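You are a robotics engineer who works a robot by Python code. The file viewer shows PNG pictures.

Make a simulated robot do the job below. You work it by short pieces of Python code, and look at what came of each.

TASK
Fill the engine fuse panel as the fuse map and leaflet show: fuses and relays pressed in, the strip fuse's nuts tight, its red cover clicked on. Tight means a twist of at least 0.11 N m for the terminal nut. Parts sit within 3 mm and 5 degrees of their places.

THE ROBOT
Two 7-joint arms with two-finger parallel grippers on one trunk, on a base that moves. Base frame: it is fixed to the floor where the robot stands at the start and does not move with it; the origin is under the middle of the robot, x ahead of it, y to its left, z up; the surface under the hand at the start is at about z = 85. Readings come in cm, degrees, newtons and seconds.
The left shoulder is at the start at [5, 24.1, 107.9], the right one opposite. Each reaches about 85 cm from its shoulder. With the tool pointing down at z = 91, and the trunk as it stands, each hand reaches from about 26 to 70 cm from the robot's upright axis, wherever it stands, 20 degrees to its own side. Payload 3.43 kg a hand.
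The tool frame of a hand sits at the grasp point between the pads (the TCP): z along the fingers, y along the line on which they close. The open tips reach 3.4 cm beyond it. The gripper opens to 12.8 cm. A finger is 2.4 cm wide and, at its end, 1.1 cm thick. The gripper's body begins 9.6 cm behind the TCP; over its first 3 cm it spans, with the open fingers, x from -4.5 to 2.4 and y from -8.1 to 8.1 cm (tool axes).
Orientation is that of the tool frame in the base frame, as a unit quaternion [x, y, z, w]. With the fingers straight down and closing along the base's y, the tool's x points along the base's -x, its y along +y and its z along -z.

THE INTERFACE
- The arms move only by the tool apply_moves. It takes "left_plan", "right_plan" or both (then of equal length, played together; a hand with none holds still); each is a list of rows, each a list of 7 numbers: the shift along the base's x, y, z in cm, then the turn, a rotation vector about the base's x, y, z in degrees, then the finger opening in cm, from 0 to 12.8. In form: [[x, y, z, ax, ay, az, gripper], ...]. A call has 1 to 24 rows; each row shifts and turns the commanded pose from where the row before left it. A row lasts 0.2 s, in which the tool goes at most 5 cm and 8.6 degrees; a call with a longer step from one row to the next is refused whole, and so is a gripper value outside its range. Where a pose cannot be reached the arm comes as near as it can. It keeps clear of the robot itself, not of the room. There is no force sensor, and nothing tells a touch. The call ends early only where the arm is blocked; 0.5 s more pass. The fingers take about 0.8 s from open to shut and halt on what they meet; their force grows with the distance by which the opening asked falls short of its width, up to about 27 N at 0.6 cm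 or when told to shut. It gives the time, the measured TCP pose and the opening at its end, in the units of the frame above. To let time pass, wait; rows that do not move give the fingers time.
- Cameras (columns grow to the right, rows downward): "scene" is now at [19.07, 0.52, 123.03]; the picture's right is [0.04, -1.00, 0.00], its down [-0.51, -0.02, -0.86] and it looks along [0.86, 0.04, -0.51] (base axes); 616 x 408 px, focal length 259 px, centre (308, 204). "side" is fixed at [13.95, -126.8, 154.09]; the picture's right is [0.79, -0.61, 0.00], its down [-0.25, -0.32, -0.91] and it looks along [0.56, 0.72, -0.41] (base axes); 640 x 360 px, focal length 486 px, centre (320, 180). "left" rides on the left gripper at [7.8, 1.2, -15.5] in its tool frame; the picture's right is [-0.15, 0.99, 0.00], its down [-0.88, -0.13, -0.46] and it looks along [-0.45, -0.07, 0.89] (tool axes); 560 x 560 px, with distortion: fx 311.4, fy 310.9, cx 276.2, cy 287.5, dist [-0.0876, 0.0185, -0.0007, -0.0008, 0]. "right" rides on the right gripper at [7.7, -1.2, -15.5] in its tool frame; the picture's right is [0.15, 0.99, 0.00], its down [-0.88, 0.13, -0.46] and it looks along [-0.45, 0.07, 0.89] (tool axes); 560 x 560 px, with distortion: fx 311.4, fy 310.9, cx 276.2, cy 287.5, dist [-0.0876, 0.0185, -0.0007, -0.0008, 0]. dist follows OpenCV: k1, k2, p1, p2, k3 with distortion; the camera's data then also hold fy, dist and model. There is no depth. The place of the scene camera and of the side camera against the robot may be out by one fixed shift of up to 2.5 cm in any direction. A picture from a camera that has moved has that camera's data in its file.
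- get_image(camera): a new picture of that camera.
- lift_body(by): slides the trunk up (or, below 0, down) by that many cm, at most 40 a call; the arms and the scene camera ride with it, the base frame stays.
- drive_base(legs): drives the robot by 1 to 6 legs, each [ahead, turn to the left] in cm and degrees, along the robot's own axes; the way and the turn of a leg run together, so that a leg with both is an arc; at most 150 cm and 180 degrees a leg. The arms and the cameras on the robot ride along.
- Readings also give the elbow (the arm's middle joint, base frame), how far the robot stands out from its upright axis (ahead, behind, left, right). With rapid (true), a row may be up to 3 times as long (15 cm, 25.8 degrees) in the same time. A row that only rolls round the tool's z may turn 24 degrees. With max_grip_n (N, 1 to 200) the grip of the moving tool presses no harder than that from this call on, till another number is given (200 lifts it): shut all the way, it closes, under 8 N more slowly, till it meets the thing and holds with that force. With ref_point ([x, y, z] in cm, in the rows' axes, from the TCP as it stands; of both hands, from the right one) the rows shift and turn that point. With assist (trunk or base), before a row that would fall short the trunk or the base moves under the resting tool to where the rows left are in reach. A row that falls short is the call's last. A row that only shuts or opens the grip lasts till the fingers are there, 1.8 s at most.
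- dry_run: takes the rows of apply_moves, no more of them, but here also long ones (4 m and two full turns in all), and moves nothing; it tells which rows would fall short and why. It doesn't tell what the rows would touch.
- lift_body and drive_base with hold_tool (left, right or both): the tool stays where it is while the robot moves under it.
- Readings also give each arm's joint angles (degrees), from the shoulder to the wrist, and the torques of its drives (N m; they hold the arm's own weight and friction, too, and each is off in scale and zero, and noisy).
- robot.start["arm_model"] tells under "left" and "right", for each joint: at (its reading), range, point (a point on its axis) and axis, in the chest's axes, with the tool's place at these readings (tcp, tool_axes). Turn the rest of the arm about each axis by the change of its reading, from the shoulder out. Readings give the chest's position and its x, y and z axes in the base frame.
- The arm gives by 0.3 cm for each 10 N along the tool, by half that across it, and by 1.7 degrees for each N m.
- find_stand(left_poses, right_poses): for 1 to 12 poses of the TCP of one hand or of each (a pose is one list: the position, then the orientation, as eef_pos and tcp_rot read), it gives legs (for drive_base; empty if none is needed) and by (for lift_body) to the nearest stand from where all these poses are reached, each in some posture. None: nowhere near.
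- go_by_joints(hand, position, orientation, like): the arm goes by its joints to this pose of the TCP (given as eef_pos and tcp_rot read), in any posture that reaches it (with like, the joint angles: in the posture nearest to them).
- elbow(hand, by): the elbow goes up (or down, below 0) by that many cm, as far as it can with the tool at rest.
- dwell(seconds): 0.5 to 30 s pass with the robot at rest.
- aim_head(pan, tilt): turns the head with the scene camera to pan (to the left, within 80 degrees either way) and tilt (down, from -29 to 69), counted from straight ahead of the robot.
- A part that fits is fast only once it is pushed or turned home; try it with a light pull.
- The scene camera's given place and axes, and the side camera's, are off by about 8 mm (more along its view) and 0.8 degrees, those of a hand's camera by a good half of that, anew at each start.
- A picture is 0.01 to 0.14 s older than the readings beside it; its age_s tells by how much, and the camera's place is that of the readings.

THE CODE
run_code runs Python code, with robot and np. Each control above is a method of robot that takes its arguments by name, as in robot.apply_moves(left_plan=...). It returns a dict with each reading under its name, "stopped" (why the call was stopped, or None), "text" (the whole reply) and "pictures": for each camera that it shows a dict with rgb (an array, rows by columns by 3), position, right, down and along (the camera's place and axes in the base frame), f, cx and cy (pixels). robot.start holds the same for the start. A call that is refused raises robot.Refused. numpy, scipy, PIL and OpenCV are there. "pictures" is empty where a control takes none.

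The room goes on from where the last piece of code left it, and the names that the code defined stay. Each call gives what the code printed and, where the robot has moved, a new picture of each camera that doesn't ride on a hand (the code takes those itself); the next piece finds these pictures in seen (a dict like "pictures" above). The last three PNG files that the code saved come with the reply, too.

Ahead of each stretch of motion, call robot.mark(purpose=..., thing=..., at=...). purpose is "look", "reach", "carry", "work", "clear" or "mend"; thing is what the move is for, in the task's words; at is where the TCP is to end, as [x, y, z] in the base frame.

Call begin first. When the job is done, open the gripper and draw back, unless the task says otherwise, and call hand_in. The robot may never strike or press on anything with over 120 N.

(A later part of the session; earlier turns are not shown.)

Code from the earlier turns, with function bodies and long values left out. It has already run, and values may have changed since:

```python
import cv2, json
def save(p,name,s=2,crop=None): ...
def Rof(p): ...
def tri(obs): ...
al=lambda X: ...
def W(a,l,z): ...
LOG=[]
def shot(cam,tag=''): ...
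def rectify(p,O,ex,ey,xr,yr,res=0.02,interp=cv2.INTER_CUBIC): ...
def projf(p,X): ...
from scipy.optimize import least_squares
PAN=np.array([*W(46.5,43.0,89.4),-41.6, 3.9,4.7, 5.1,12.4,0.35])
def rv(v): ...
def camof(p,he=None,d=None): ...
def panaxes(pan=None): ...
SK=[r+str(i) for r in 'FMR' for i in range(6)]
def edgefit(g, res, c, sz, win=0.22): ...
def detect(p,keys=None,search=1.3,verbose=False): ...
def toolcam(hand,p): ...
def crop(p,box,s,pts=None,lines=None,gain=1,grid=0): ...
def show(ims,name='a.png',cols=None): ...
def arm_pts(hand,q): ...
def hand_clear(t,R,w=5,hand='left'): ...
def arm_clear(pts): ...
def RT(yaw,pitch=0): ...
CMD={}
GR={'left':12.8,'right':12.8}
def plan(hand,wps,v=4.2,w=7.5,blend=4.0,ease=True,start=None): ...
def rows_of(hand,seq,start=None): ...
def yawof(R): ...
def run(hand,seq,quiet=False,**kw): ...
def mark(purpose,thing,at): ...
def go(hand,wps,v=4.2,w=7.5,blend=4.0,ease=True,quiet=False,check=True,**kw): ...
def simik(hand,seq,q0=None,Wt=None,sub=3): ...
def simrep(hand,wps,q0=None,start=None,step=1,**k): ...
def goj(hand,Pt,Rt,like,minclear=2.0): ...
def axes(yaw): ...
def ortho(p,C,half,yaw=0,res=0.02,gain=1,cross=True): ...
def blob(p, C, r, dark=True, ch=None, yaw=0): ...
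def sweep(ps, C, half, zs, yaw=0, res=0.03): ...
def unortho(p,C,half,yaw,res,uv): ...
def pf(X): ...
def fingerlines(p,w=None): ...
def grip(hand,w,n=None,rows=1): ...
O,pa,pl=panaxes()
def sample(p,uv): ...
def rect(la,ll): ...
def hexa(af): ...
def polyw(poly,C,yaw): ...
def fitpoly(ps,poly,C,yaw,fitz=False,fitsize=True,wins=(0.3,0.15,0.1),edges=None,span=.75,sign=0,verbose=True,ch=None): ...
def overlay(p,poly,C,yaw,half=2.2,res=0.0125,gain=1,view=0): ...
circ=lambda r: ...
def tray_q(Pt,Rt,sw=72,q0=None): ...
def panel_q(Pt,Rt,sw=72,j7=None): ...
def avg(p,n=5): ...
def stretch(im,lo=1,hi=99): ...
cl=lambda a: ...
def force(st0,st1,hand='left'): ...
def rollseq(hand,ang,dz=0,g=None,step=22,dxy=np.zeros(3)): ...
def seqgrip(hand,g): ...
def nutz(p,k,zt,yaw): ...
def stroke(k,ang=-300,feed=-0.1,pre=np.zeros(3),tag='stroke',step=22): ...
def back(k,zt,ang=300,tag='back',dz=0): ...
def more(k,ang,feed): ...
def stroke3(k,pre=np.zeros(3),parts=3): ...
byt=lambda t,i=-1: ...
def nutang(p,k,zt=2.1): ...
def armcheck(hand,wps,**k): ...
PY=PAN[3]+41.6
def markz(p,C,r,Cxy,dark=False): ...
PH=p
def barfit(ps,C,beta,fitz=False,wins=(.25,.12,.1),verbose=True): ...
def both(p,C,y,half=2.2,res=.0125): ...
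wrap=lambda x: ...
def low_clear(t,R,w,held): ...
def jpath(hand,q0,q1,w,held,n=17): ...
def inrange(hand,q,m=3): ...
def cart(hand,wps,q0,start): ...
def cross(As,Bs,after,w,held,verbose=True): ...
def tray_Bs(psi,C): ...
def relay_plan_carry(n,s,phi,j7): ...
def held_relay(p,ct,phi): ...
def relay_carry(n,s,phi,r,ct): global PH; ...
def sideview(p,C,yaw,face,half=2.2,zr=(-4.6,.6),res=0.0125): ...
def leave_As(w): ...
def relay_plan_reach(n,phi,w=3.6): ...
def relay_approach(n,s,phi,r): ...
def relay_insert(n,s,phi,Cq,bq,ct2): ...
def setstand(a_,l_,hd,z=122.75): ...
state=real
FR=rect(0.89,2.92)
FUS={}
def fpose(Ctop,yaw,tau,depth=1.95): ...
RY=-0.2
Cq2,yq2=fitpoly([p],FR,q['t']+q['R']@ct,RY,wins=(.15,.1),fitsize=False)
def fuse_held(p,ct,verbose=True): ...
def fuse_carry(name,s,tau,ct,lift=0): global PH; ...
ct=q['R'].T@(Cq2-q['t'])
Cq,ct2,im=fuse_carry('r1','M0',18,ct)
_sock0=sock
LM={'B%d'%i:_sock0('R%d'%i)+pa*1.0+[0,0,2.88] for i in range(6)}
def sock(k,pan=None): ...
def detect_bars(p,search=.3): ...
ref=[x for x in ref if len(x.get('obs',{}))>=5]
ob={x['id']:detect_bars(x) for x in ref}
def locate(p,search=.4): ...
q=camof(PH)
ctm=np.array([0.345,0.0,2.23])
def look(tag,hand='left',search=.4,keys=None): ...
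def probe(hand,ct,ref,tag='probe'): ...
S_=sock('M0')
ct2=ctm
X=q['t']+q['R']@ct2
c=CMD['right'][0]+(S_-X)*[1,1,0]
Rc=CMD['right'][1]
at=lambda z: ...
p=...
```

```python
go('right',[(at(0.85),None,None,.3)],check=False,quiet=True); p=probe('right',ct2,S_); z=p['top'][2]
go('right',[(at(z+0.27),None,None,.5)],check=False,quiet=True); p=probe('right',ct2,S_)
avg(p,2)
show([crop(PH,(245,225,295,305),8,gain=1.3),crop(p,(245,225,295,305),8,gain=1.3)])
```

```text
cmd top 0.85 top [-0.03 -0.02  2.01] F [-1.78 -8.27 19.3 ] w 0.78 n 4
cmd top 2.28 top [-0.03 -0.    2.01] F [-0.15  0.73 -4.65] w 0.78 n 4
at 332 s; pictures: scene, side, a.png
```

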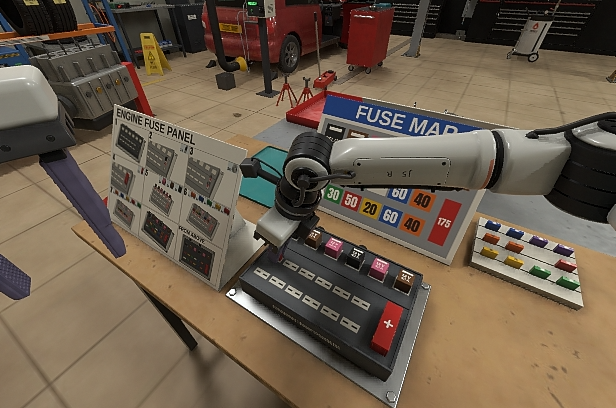

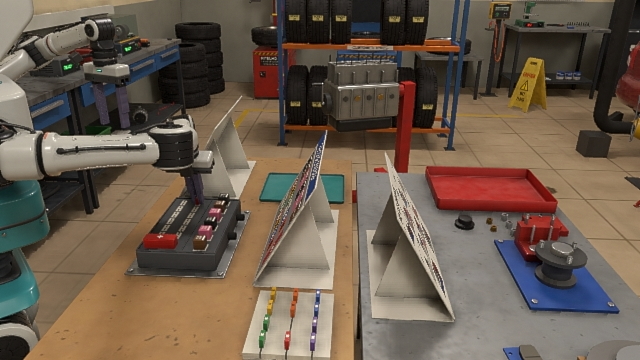

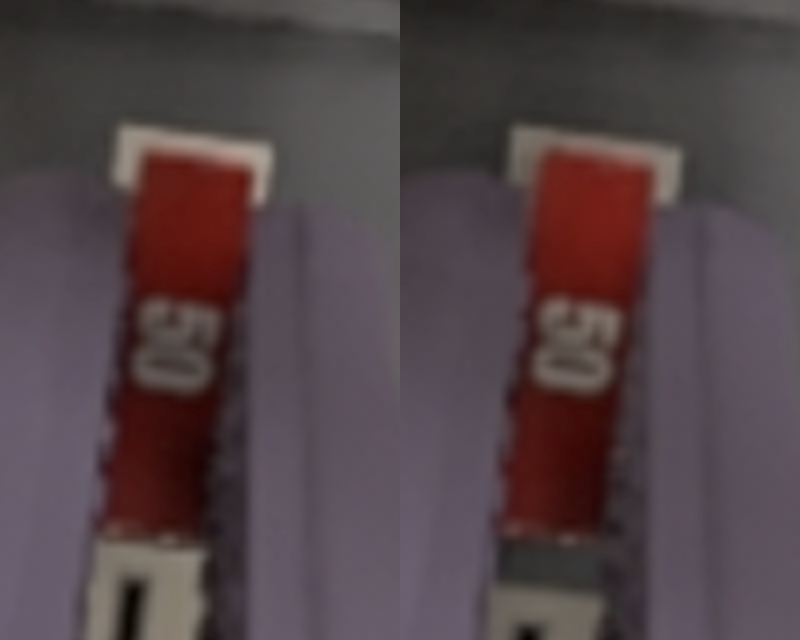

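```python
NAMES={'r':'red 50 A fuse','y':'yellow 20 A fuse','g':'green 30 A fuse','b':'blue 60 A fuse','o':'orange 40 A fuse'}
def fuse_reach(prev,k,tau):
    c=CMD['right'][0]; h_=al(c); t,R=fpose(FUS[k],RY,tau,depth=2.05); g=al(t)
    wps=[(c+[0,0,3.2],None,2.0,2.4),(W(h_[0]+1,max(h_[1]-7,16),100.5),None,2.2),(W(66,min(g[1],-2),100),R,2.2),(t+[0,0,5.5],None,2.2),(t+[0,0,2.2],None,2.2,2.6),(t,None,2.2,1.5)]
    seq=plan('right',wps,blend=6); Q=simik('right',seq,sub=1)
    hc=min(hand_clear(p_,R_,2.2,'right') for p_,R_,_ in seq); ac=min(arm_clear(arm_pts('right',q_)[2]) for q_ in Q); print('rows',len(seq),'clear %.1f %.1f'%(hc,ac),np.round(Q[-1]))
    assert hc>1.2 and ac>2
    s2=seq
    while len(s2)>24: s2=s2[1::2]+([s2[-1]] if len(s2)%2 else [])
    tx=robot.dry_run(right_plan=rows_of('right',s2))['text']; assert 'every row is in reach' in tx,tx
    mark('reach',NAMES[k[0]],t)
    run('right',seq)
    p=avg(shot('right',k+' pre'),3); q=camof(p)
    Cq,yq=fitpoly([p],FR,FUS[k],RY,wins=(.2,.12,.1)); ct=q['R'].T@(Cq-q['t']); print('fuse in tool',ct,'expected',R.T@(FUS[k]-t))
    return p,ct,crop(p,(225,205,315,315),6,gain=1.3,lines=[projf(q,cl(polyw(FR,Cq,yq)))])
mark('clear','red 50 A fuse',CMD['right'][0]+[0,0,4]); grip('right',2.0)
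PP,ct,im=fuse_reach('r1','y2',10); show([im])
```

```text
grip 1.96 t 333.4 None
rows 19 clear 3.1 13.1 [  87.   80. -104.   80.  -80.   67.  -50.]
t=337.6 right at [79.11 -1.01 90.68] yaw -90.0 err [-0.04 -0.07 -0.04] [-0.08 -0.04  0.16] w 2.17 q [  86.   80. -102.   80.  -80.   67.  -50.] elb [ 56.6 -22.9 122.4] stop None
fit [79.13 -0.38 88.6 ] yaw 0.8 grow -0.029 med res 0.012 30
fuse in tool [0.28 0.05 2.2 ] expected [0.14 0.   2.18]
at 338 s; pictures: scene, side, a.png
```

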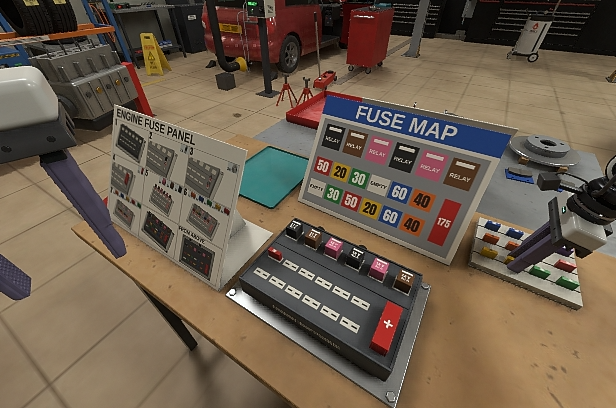

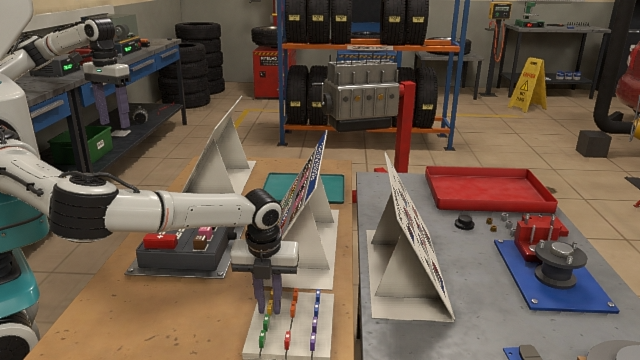

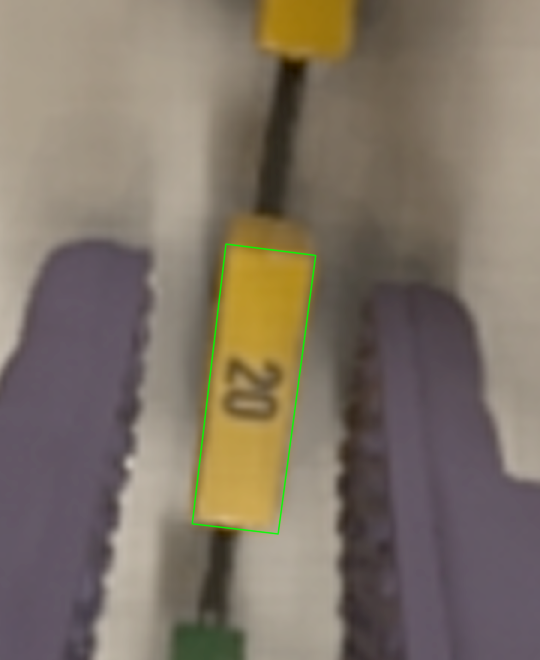

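```python
def textshift(p0,p1,ct):
    q0=camof(p0); ex=q0['R'].T@axes(RY)[1]; ey=q0['R'].T@axes(RY)[0]; res=.01
    a=rectify(toolcam('right',p0),ct,ex,ey,(-.5,.5),(-.33,.33),res).astype(np.float32).mean(2)
    b=rectify(toolcam('right',p1),ct,ex,ey,(-.9,.9),(-.58,.58),res).astype(np.float32).mean(2)
    M=cv2.matchTemplate(b,a,cv2.TM_CCOEFF_NORMED); _,mv,_,ml=cv2.minMaxLoc(M)
    return ct+ex*(ml[0]*res-.4)+ey*(ml[1]*res-.25),mv
def fuse_carry(k,s,tau,ct,PP):
    global PH
    S_=sock(s); R=RT(PY-90,-tau); c0=ct*[1,0,1]; hov=S_+[0,0,4.15]-R@c0; c=CMD['right'][0]; g=al(c); h_=al(hov)
    grip('right',0,200); assert 0.7<state['right_width']<0.9
    mark('carry',NAMES[k[0]],hov-[0,0,2.1])
    wps=[(c+[0,0,2.2],None,0,1.5),(c+[0,0,6],None,0,3),(W(66,min(g[1],-2),101),R,0),(W(h_[0]+1,max(h_[1]-7,16),101.5),R,0),(hov+[0,0,3],None,0),(hov,None,0,2.2)]
    seq=plan('right',wps,blend=6); Q=simik('right',seq,sub=1)
    hc=min(hand_clear(p_,R_,1,'right') for p_,R_,_ in seq); ac=min(arm_clear(arm_pts('right',q_)[2]) for q_ in Q); print('rows',len(seq),'clear %.1f %.1f'%(hc,ac))
    assert hc>1.2 and ac>2
    go('right',wps,blend=6)
    p=avg(look(k+' over socket','right'),2); q=camof(p); PH=p
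    ct2,mv=textshift(PP,p,ct); X=q['t']+q['R']@ct2
    print('in tool',ct2,'match %.2f'%mv,'edges',fuse_held(p,ct2)[1],'vs socket',pf(X)-pf(S_),'yaw %.2f'%wrap(yawof(q['R'])+90-PY))
    assert mv>.7
    return ct2,crop(p,(205,185,335,335),5,gain=1.3,lines=[projf(q,cl(polyw(FR,X,PY))),projf(q,cl(polyw(rect(1.45,3.3),S_,PY)))])
def fuse_insert(k,s,ct2,PP,ct):
    S_=sock(s); q=camof(PH); X=q['t']+q['R']@ct2
    c=CMD['right'][0]+(S_-X)*[1,1,0]; Rc=rv([0,0,-wrap(yawof(q['R'])+90-PY)])@CMD['right'][1]; c=c+(CMD['right'][1]@ct2-Rc@ct2)
    at=lambda z:np.array([c[0],c[1],PAN[2]+z-(Rc@ct2)[2]])
    mark('work',NAMES[k[0]],at(2.05))
    go('right',[(c-[0,0,.3],Rc,None,.3),(at(2.8),None,None,.4)],blend=.1,check=False,quiet=True)
    p=probe('right',ct2,S_); im=lambda:crop(p,(205,185,335,335),4,gain=1.3)
    if p['top'][2]>3.15 or np.linalg.norm(textshift(PP,p,ct)[0]-ct2)>.08: print('blades not in'); return False,im()
    go('right',[(at(0.95),None,None,.47)],check=False,quiet=True)
    p=probe('right',ct2,S_); z=p['top'][2]; sl=textshift(PP,p,ct)[0]-ct2; print('slip',sl)
    if z>2.25 or np.linalg.norm(sl)>.08: print('not home'); return False,im()
    go('right',[(at(z+0.25),None,None,.5)],check=False,quiet=True)
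    p=probe('right',ct2,S_)
    return p['top'][2]<z+.07,im()
ct2,im=fuse_carry('y2','M1',10,ct,PP); show([im])
```

```text
grip 0.79 t 338.4 None
rows 19 clear 4.0 13.4
t=342.6 right at [50.91 38.84 96.63] yaw -89.6 err [-0.05  0.02  0.12] [-0.   -0.1   0.06] w 0.79 q [ 91.  24. -97.  90. -93.  74.  20.] elb [ 59.2   6.1 123. ] stop None
y2 over socket n 6 rms 0.51 d [ 0.11  0.01 -0.04 -0.02 -0.01 -0.09] tool-cmd [-0.05  0.1   0.07]
in tool [0.27 0.03 2.19] match 0.89 edges [0.31 0.05 2.2 ] vs socket [-0.02  0.09  4.22] yaw 0.00
at 343 s; pictures: scene, side, a.png
```

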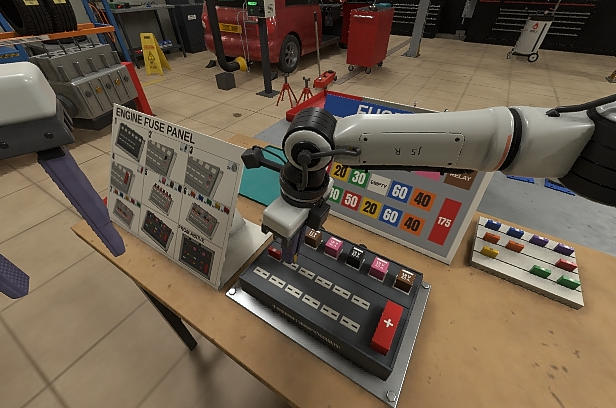

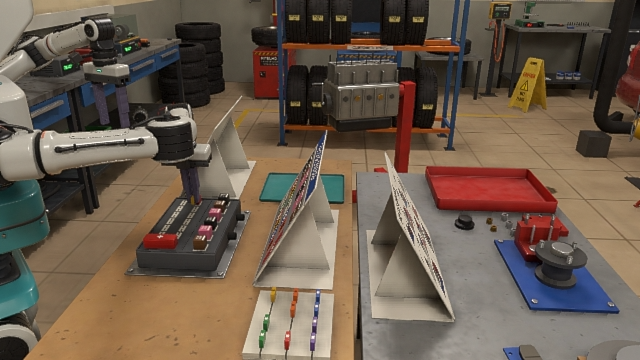

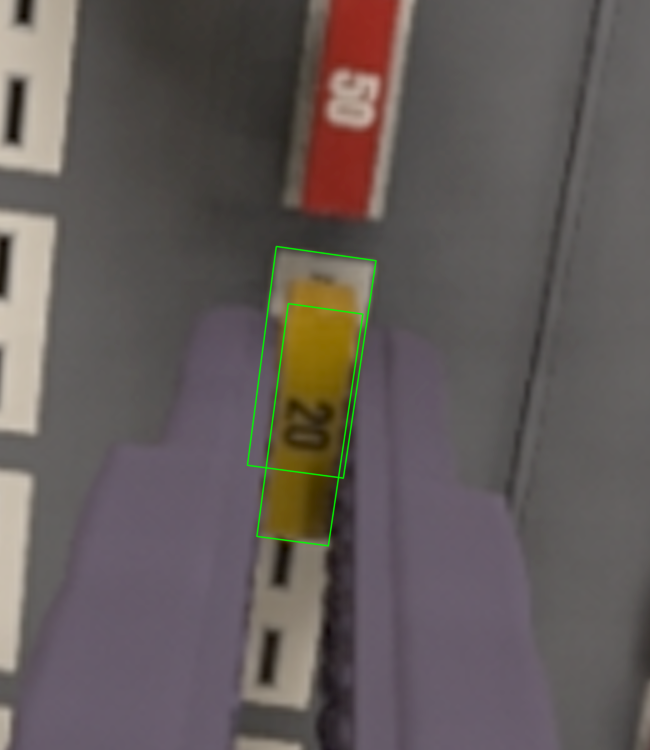

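```python
USED=['M0']+['R%d'%i for i in range(6)]
_detect=detect
def detect(p,keys=None,search=1.3,verbose=False): return _detect(p,[k for k in SK if k not in USED],search,verbose)
locate(PH); ct2[1]=0.015
ok,im=fuse_insert('y2','M1',ct2,PP,ct); print(ok); ims=[im]
if ok:
    USED.append('M1'); mark('clear',NAMES['y'],CMD['right'][0]+[0,0,4]); grip('right',2.0)
    PP,ct,im=fuse_reach('y2','g1',0); ims.append(im)
show(ims)
```

```text
cmd top 2.80 top [-0.01 -0.04  2.99] F [0.29 0.3  2.28] w 0.79 n 6
cmd top 0.95 top [-0.02 -0.05  2.08] F [ 0.79 -1.77 17.38] w 0.79 n 6
slip [0.   0.01 0.  ]
cmd top 2.33 top [-0.01 -0.02  2.09] F [ 2.34  5.06 -6.85] w 0.79 n 6
True
grip 2.0 t 347.1 None
rows 19 clear 3.9 13.4 [  89.   81. -105.   80.  -87.   74.  -47.]
t=351.2 right at [79.02 -5.16 90.71] yaw -90.2 err [-0.13  0.03  0.06] [-0.04 -0.09 -0.01] w 2.1 q [ 83.  81. -99.  80. -88.  75. -47.] elb [ 56.5 -23.4 121.9] stop None
fit [79.07 -5.39 88.6 ] yaw 0.3 grow -0.084 med res 0.007 36
fuse in tool [-0.18  0.13  2.15] expected [0.   0.   2.05]
at 351 s; pictures: scene, side, a.png
```

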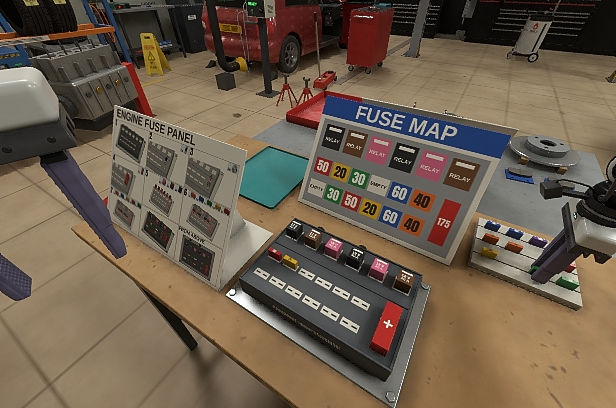

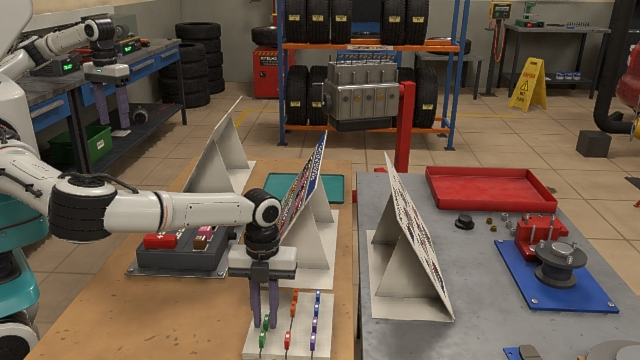

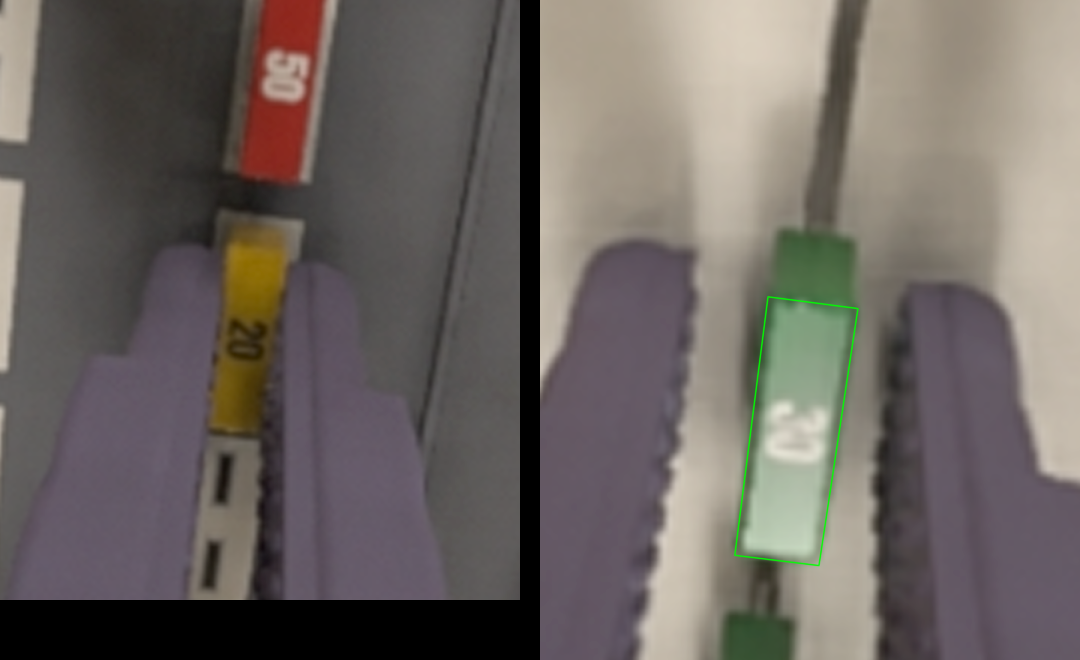

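```python
def nudge(ct):
    if abs(ct[1]-.015)>0.07:
        run('right',[(CMD['right'][0]+CMD['right'][1][:,1]*(ct[1]-.015),CMD['right'][1],GR['right'])],quiet=True)
nudge(ct)
ct2,im=fuse_carry('g1','M2',0,ct,PP); show([im])
```

```text
grip 0.8 t 353.0 None
rows 19 clear 4.0 13.3
t=357.3 right at [50.92 35.74 96.88] yaw -89.7 err [-0.06 -0.06  0.34] [ 0.16  0.05 -0.02] w 0.8 q [ 88.  23. -93.  88. -92.  86.  19.] elb [ 58.7   6.6 122.2] stop None
g1 over socket n 8 rms 0.63 d [ 0.06 -0.06 -0.03 -0.03 -0.03 -0.03] tool-cmd [-0.02 -0.06  0.25]
in tool [-0.15 -0.02  2.15] match 0.80 edges [-0.12  0.06  2.15] vs socket [-0.05 -0.03  4.4 ] yaw -0.01
at 357 s; pictures: scene, side, a.png
```

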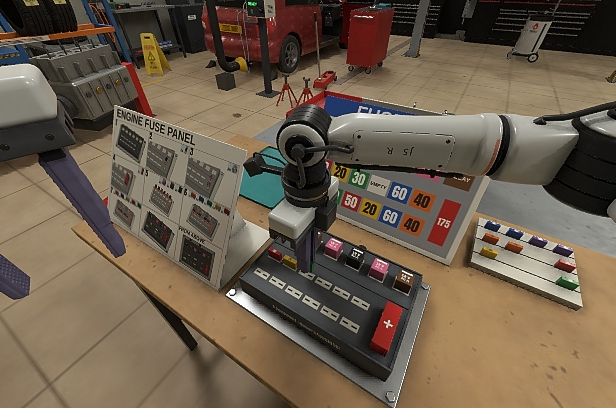

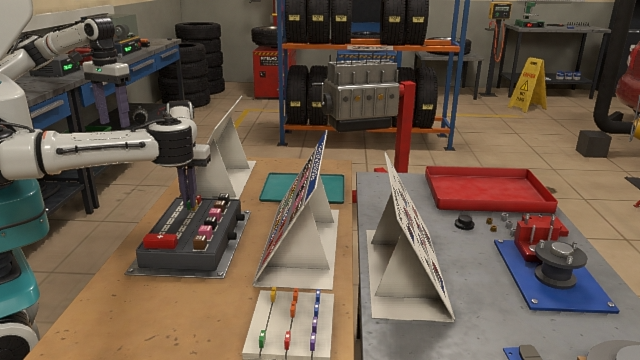

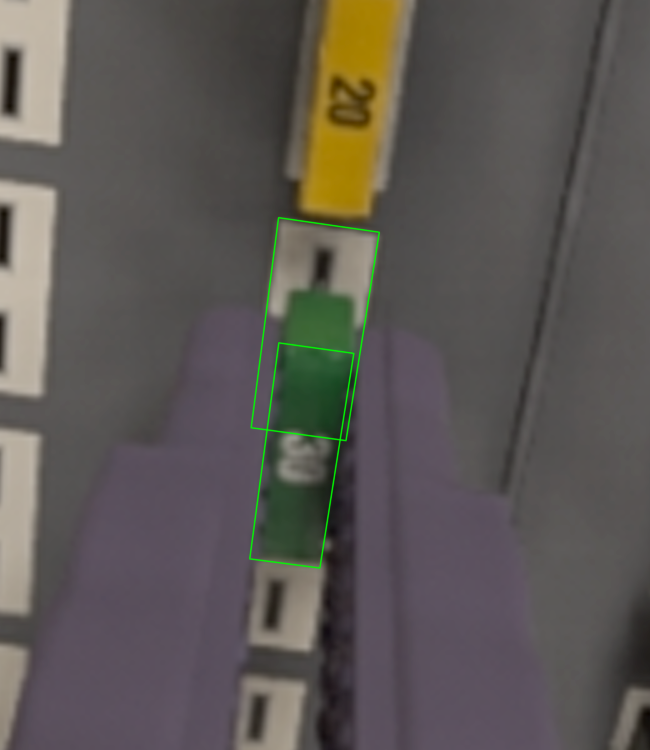

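```python
def fuse_insert(k,s,ct2,PP,ct):
    ct2=ct2.copy(); ctx=ct2.copy(); ct2[1]=0.015
    S_=sock(s); q=camof(PH); X=q['t']+q['R']@ct2; off=(q['t']-CMD['right'][0])[2]*.6
    c=CMD['right'][0]+(S_-X)*[1,1,0]; Rc=rv([0,0,-wrap(yawof(q['R'])+90-PY)])@CMD['right'][1]; c=c+(CMD['right'][1]@ct2-Rc@ct2)
    at=lambda z:np.array([c[0],c[1],PAN[2]+z-(Rc@ct2)[2]])
    mark('work',NAMES[k[0]],at(2.05))
    go('right',[(c-[0,0,.3],Rc,None,.3),(at(2.8-off),None,None,.4)],blend=.1,check=False,quiet=True)
    p=probe('right',ct2,S_); im=lambda:crop(p,(205,185,335,335),4,gain=1.3)
    if p['top'][2]>3.15 or np.linalg.norm(textshift(PP,p,ct)[0]-ctx)>.08: print('blades not in'); return False,im()
    go('right',[(at(0.95-off),None,None,.47)],check=False,quiet=True)
    p=probe('right',ct2,S_); z=p['top'][2]; sl=textshift(PP,p,ct)[0]-ctx; print('slip',sl)
    if z>2.25 or np.linalg.norm(sl)>.08: print('not home'); return False,im()
    neutral=.5*(z-off)+.5*(0.95-off+p['F'][2]/16.5)
    go('right',[(at(min(neutral,z+.05)+0.22),None,None,.5)],check=False,quiet=True)
    p=probe('right',ct2,S_)
    return p['top'][2]<z+.07,im()
def finish(k,s,nk=None,ntau=0):
    global PP,ct
    ok,im=fuse_insert(k,s,ct2,PP,ct); print('holds' if ok else 'NOT OK'); ims=[im]
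    if ok:
        USED.append(s); mark('clear',NAMES[k[0]],CMD['right'][0]+[0,0,4]); grip('right',2.0)
        if nk: PP,ct,im=fuse_reach(k,nk,ntau); ims.append(im)
    show(ims); return ok
finish('g1','M2','b2',10)
```

```text
cmd top 2.65 top [0.   0.01 2.97] F [ 1.51 -4.97  5.49] w 0.8 n 8
cmd top 0.80 top [-0.01 -0.01  2.06] F [  1.04 -10.12  23.6 ] w 0.8 n 8
slip [0.   0.01 0.  ]
cmd top 2.29 top [0.01 0.   2.08] F [ 1.36 -1.09 -5.94] w 0.8 n 8
holds
grip 2.0 t 362.4 None
rows 20 clear 2.6 10.9 [ 79.  59. -92.  35. -74.  76. -73.]
t=366.6 right at [89.1  -1.13 90.77] yaw -90.1 err [-0.1  -0.18  0.05] [0.02 0.26 0.18] w 2.09 q [ 78.  59. -91.  35. -75.  76. -73.] elb [ 60.9 -12.8 119.5] stop None
fit [89.13 -0.43 88.6 ] yaw -0.1 grow -0.003 med res 0.014 25
fuse in tool [0.25 0.06 2.26] expected [ 0.14 -0.    2.18]
at 367 s; pictures: scene, side, a.png
```

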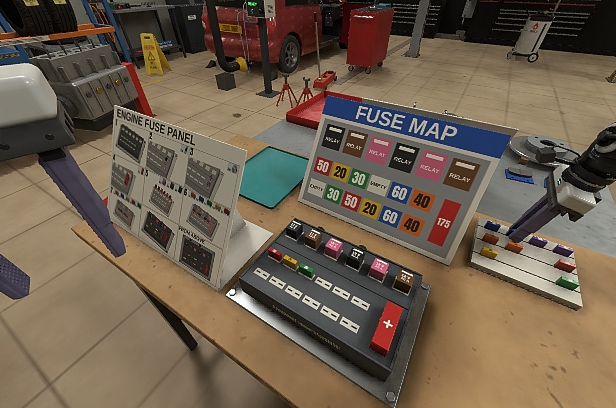

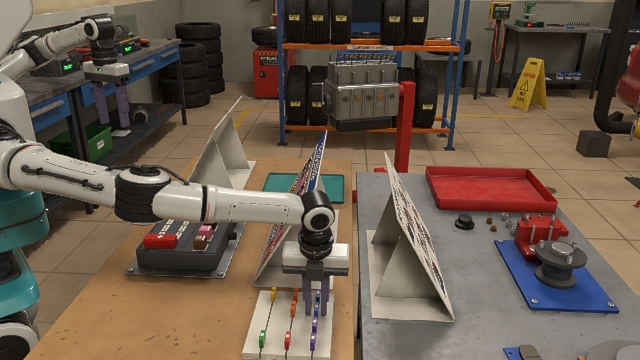

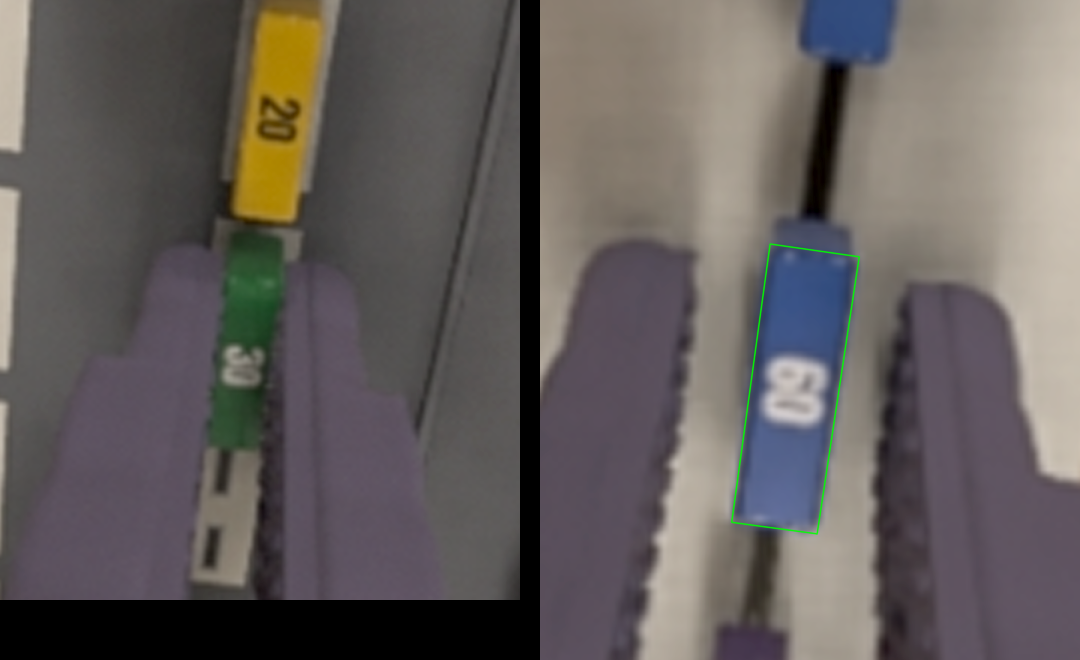

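```python
def cycle(k,s,tau,nk=None,ntau=0):
    global ct2
    assert np.abs(ct[1])<.3 and abs(ct[0])<.6
    nudge(ct)
    ct2,im=fuse_carry(k,s,tau,ct,PP); show([im],'b.png')
    q=camof(PH); X=q['t']+q['R']@ct2
    assert len(PH['obs'])>=3 and np.linalg.norm((X-sock(s))[:2])<.4 and abs(ct2[1])<.09 and abs(ct2[0]-ct[0])<.1
    return finish(k,s,nk,ntau)
cycle('b2','M4',10,'o2',10)
```

```text
grip 0.77 t 367.4 None
rows 19 clear 2.6 11.1
t=371.7 right at [50.9  27.11 96.63] yaw -89.6 err [-0.13 -0.17  0.06] [0.02 0.12 0.06] w 0.77 q [ 88.  45. -94. 116. -98.  77.  25.] elb [ 61.6  -5.  121.9] stop None
b2 over socket n 10 rms 0.40 d [ 0.04 -0.03  0.01  0.04 -0.03 -0.02] tool-cmd [-0.15 -0.16  0.07]
in tool [ 0.25 -0.01  2.26] match 0.97 edges [0.24 0.01 2.26] vs socket [-0.17 -0.16  4.22] yaw 0.03
cmd top 2.76 top [0.07 0.18 3.25] F [ 0.17 -2.34  5.73] w 0.77 n 10
blades not in
NOT OK
at 373 s; pictures: scene, side, b.png, a.png
```

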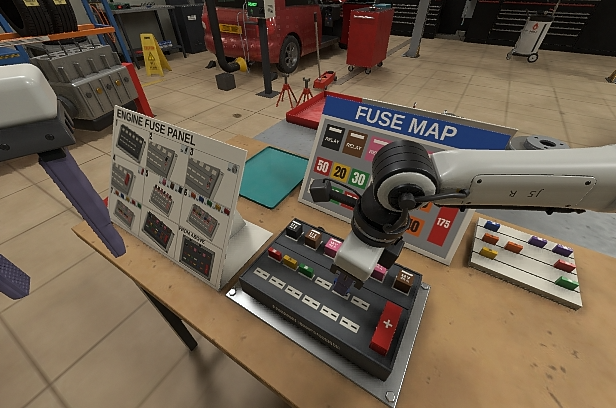

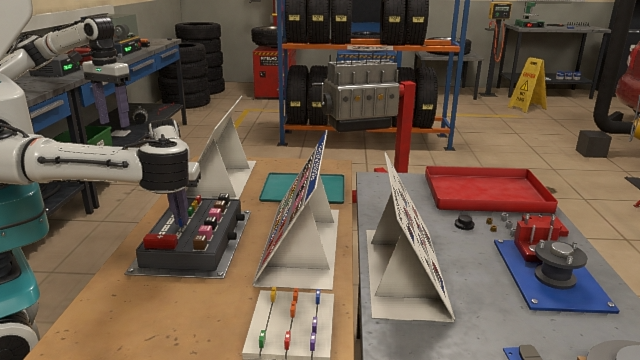

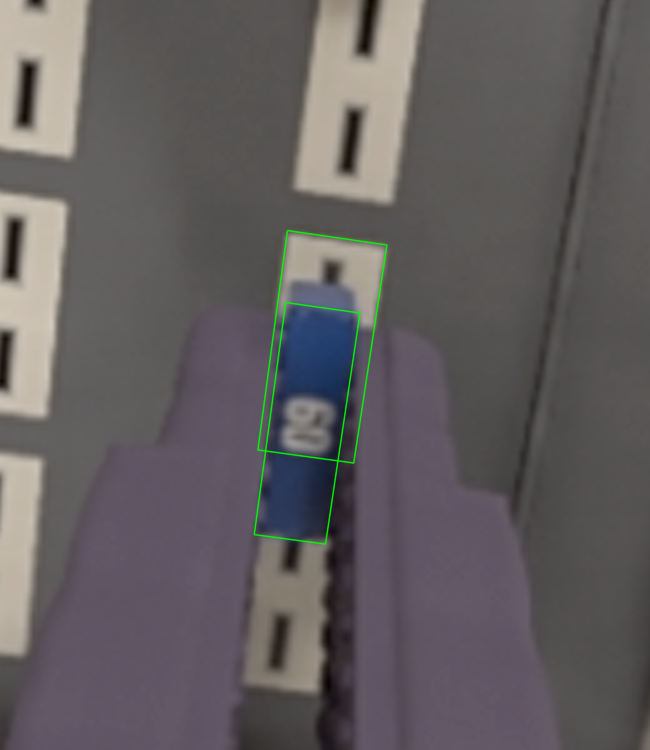

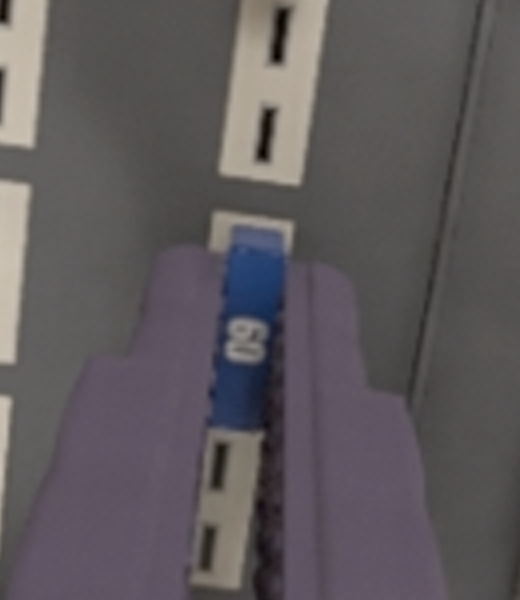

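```python
import inspect
S_=sock('M4'); c2=ct2.copy(); c2[1]=0.015
p=probe('right',c2,S_)
c=CMD['right'][0]
tgt=c+[0,0,0.85]-0.75*(p['top'][0]*pa+p['top'][1]*pl)
mark('mend','blue fuse',tgt)
go('right',[(c+[0,0,.55],None,None,.5),(tgt,None,None,.4)],blend=.1,check=False,quiet=True)
p=avg(look('b2 lifted','right'),2); q=camof(p); PH=p
ctn,mv=textshift(PP,p,ct); X=q['t']+q['R']@c2
print('in tool',ctn,'match',mv,'vs socket',pf(X)-pf(S_),'yaw %.2f'%wrap(yawof(q['R'])+90-PY))
show([crop(p,(205,185,335,335),5,gain=1.3,lines=[projf(q,cl(polyw(FR,X,PY))),projf(q,cl(polyw(rect(1.45,3.3),S_,PY)))])])
```

```text
cmd top 2.76 top [0.07 0.18 3.25] F [ 0.17 -2.34  5.73] w 0.77 n 10
b2 lifted n 10 rms 0.49 d [ 0.05 -0.    0.07  0.04 -0.01  0.01] tool-cmd [0.01 0.06 0.16]
in tool [ 0.25 -0.01  2.26] match 0.9736300706863403 vs socket [0.12 0.09 3.77] yaw -0.01
at 374 s; pictures: scene, side, a.png
```

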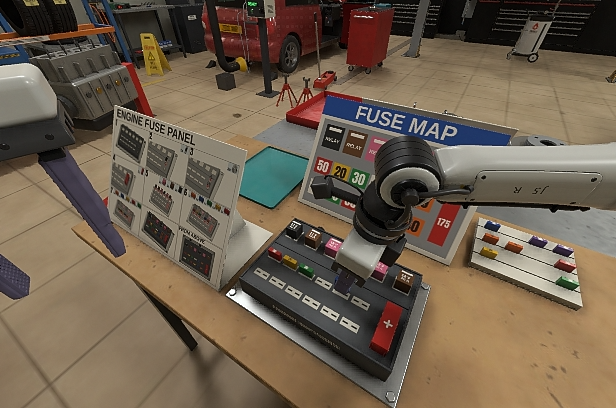

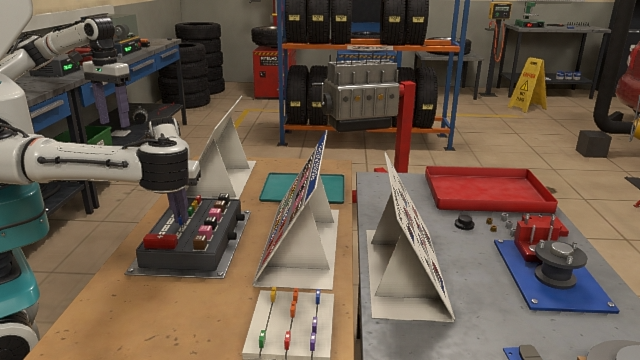

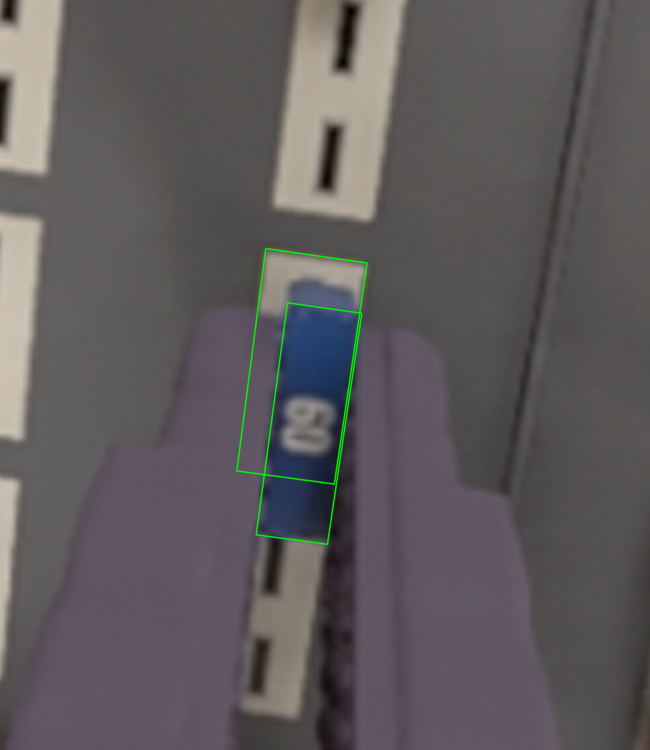

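```python
c=CMD['right'][0]
tgt=c+[0,0,-.38]-(0.10*pa+0.08*pl)
mark('mend','blue fuse',tgt)
go('right',[(tgt,None,None,.3)],check=False,quiet=True)
p=probe('right',c2,S_); print('tool-cmd',al(camof(p)['t']-CMD['right'][0]))
```

```text
cmd top 3.23 top [0.01 0.01 3.41] F [-0.17 -0.55  0.63] w 0.77 n 10
tool-cmd [0.01 0.07 0.18]
at 374 s; pictures: scene, side
```

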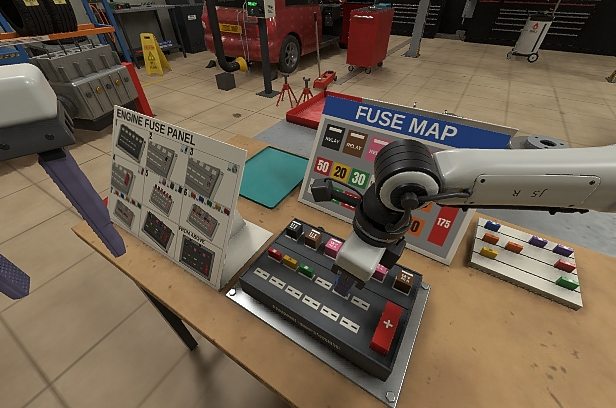

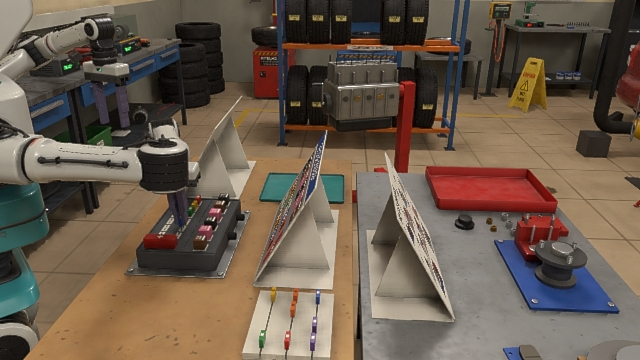

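```python
def fuse_insert(k,s,ct2,PP,ct,aligned=False):
    ct2=ct2.copy(); ctx=ct2.copy(); ct2[1]=0.015
    S_=sock(s); q=camof(PH); X=q['t']+q['R']@ct2; off=(q['t']-CMD['right'][0])[2]*.6
    if aligned: c=CMD['right'][0].copy(); Rc=CMD['right'][1]
    else:
        c=CMD['right'][0]+.8*(S_-X)*[1,1,0]; Rc=rv([0,0,-wrap(yawof(q['R'])+90-PY)])@CMD['right'][1]; c=c+(CMD['right'][1]@ct2-Rc@ct2)
    at=lambda z:np.array([c[0],c[1],PAN[2]+z-(Rc@ct2)[2]])
    mark('work',NAMES[k[0]],at(2.05))
    im=lambda:crop(p,(205,185,335,335),4,gain=1.3)
    if not aligned:
        go('right',[(at(3.65-off),Rc,None,.4)],check=False,quiet=True)
        p=probe('right',ct2,S_); e=p['top'][0]*pa+p['top'][1]*pl
        if np.linalg.norm(e)>.25: print('far off'); return False,im()
        c=c-.9*e
        go('right',[(at(3.4-off),None,None,.25),(at(2.8-off),None,None,.4)],blend=.05,check=False,quiet=True)
    else: go('right',[(at(2.8-off),None,None,.4)],check=False,quiet=True)
    p=probe('right',ct2,S_)
    if p['top'][2]>3.15 or np.linalg.norm(textshift(PP,p,ct)[0]-ctx)>.08: print('blades not in'); return False,im()
    go('right',[(at(0.95-off),None,None,.47)],check=False,quiet=True)
    p=probe('right',ct2,S_); z=p['top'][2]; sl=textshift(PP,p,ct)[0]-ctx; print('slip',sl)
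    if z>2.25 or np.linalg.norm(sl)>.08: print('not home'); return False,im()
    neutral=.5*(z-off)+.5*(0.95-off+p['F'][2]/16.5)
    go('right',[(at(min(neutral,z+.05)+0.22),None,None,.5)],check=False,quiet=True)
    p=probe('right',ct2,S_)
    return p['top'][2]<z+.07,im()
def finish(k,s,nk=None,ntau=0,aligned=False):
    global PP,ct
    ok,im=fuse_insert(k,s,ct2,PP,ct,aligned); print('holds' if ok else 'NOT OK'); ims=[im]
    if ok:
        USED.append(s); mark('clear',NAMES[k[0]],CMD['right'][0]+[0,0,4]); grip('right',2.0)
        if nk: PP,ct,im=fuse_reach(k,nk,ntau); ims.append(im)
    show(ims); return ok
finish('b2','M4','o2',10,aligned=True)
```

```text
cmd top 2.48 top [ 0.01 -0.02  2.79] F [ 0.11 -0.24  3.25] w 0.77 n 10
cmd top 0.63 top [-0.    0.01  2.1 ] F [-0.34 -3.48 23.09] w 0.77 n 10
slip [0. 0. 0.]
cmd top 2.12 top [0.01 0.03 2.11] F [ 0.59  1.62 -4.48] w 0.77 n 10
holds
grip 1.99 t 378.5 None
rows 18 clear 2.6 11.4 [ 81.  72. -96.  62. -77.  71. -59.]
t=382.4 right at [84.31 -1.14 90.84] yaw -90.0 err [ 0.14 -0.2   0.12] [-0.01  0.13  0.18] w 2.21 q [ 81.  72. -96.  61. -77.  71. -60.] elb [ 58.6 -19.2 121.3] stop None
fit [84.16 -0.51 88.6 ] yaw 0.5 grow -0.027 med res 0.006 36
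fuse in tool [ 0.25 -0.04  2.31] expected [0.14 0.   2.18]
at 382 s; pictures: scene, side, a.png
```

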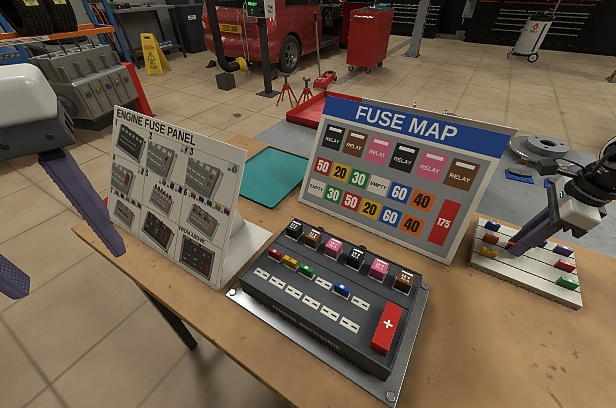

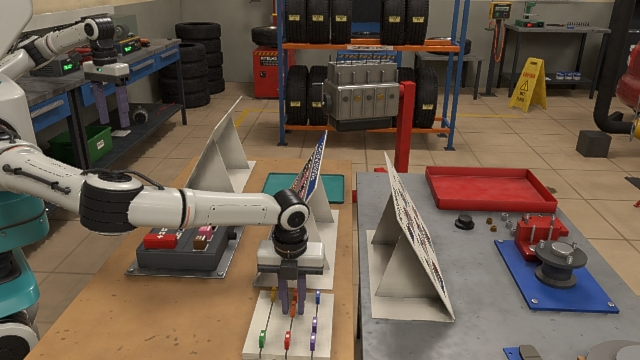

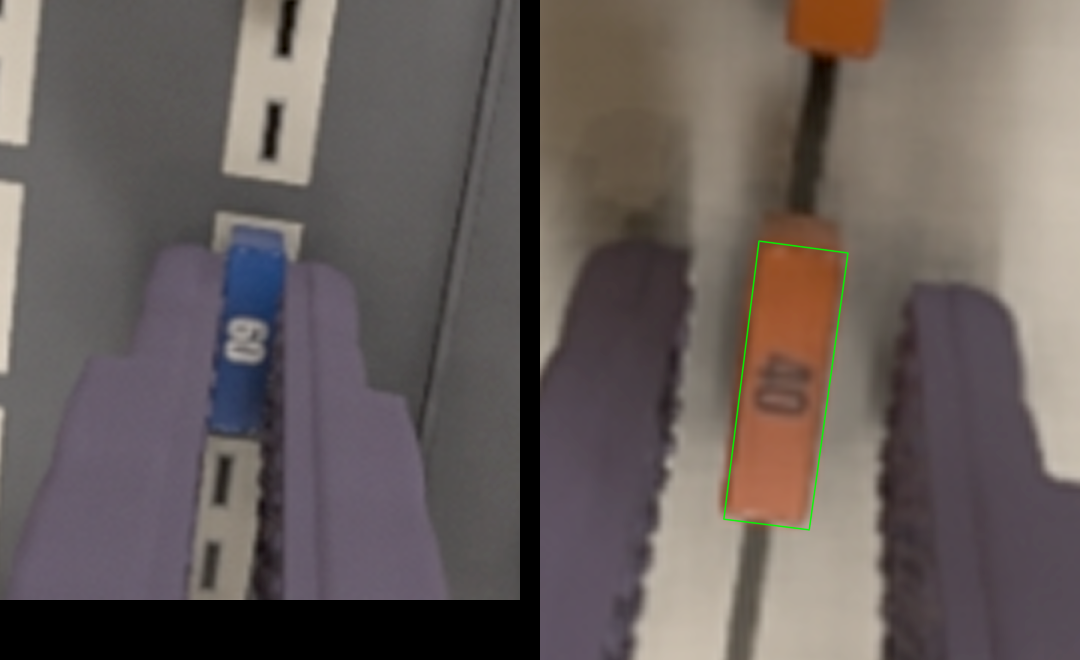

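```python
print([ (k,np.round(pf(sock(k)),2)) for k in ['M4','M5','F4','F5']])
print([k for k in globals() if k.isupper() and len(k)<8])
cycle('o2','M5',10,'g2',0)
```

```text
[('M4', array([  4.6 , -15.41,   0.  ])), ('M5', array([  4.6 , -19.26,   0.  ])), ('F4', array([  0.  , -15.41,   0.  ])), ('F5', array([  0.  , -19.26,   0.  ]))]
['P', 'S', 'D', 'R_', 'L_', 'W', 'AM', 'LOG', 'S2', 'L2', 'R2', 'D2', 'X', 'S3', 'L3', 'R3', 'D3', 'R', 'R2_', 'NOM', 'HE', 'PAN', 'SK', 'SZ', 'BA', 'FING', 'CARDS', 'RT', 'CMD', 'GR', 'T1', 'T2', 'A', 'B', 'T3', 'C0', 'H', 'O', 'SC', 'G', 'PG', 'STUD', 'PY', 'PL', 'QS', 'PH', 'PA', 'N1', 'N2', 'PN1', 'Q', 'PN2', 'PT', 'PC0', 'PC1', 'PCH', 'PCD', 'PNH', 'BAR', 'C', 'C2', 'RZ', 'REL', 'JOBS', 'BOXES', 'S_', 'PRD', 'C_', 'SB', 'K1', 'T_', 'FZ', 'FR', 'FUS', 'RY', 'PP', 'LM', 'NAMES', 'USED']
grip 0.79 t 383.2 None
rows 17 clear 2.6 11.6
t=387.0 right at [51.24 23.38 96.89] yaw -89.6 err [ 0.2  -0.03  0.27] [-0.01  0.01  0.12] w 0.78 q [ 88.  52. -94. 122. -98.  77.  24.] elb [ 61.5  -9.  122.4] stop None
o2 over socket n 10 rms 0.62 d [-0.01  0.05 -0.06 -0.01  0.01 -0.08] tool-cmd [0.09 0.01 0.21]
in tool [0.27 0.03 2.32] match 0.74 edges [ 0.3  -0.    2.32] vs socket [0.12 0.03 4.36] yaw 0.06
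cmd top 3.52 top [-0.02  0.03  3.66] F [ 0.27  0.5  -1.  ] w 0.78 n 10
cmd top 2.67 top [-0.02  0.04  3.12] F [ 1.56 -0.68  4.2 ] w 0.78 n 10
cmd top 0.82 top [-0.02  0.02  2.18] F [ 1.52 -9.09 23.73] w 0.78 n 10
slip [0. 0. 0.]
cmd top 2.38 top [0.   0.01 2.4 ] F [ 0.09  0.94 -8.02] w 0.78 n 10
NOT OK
at 392 s; pictures: scene, side, b.png, a.png
```

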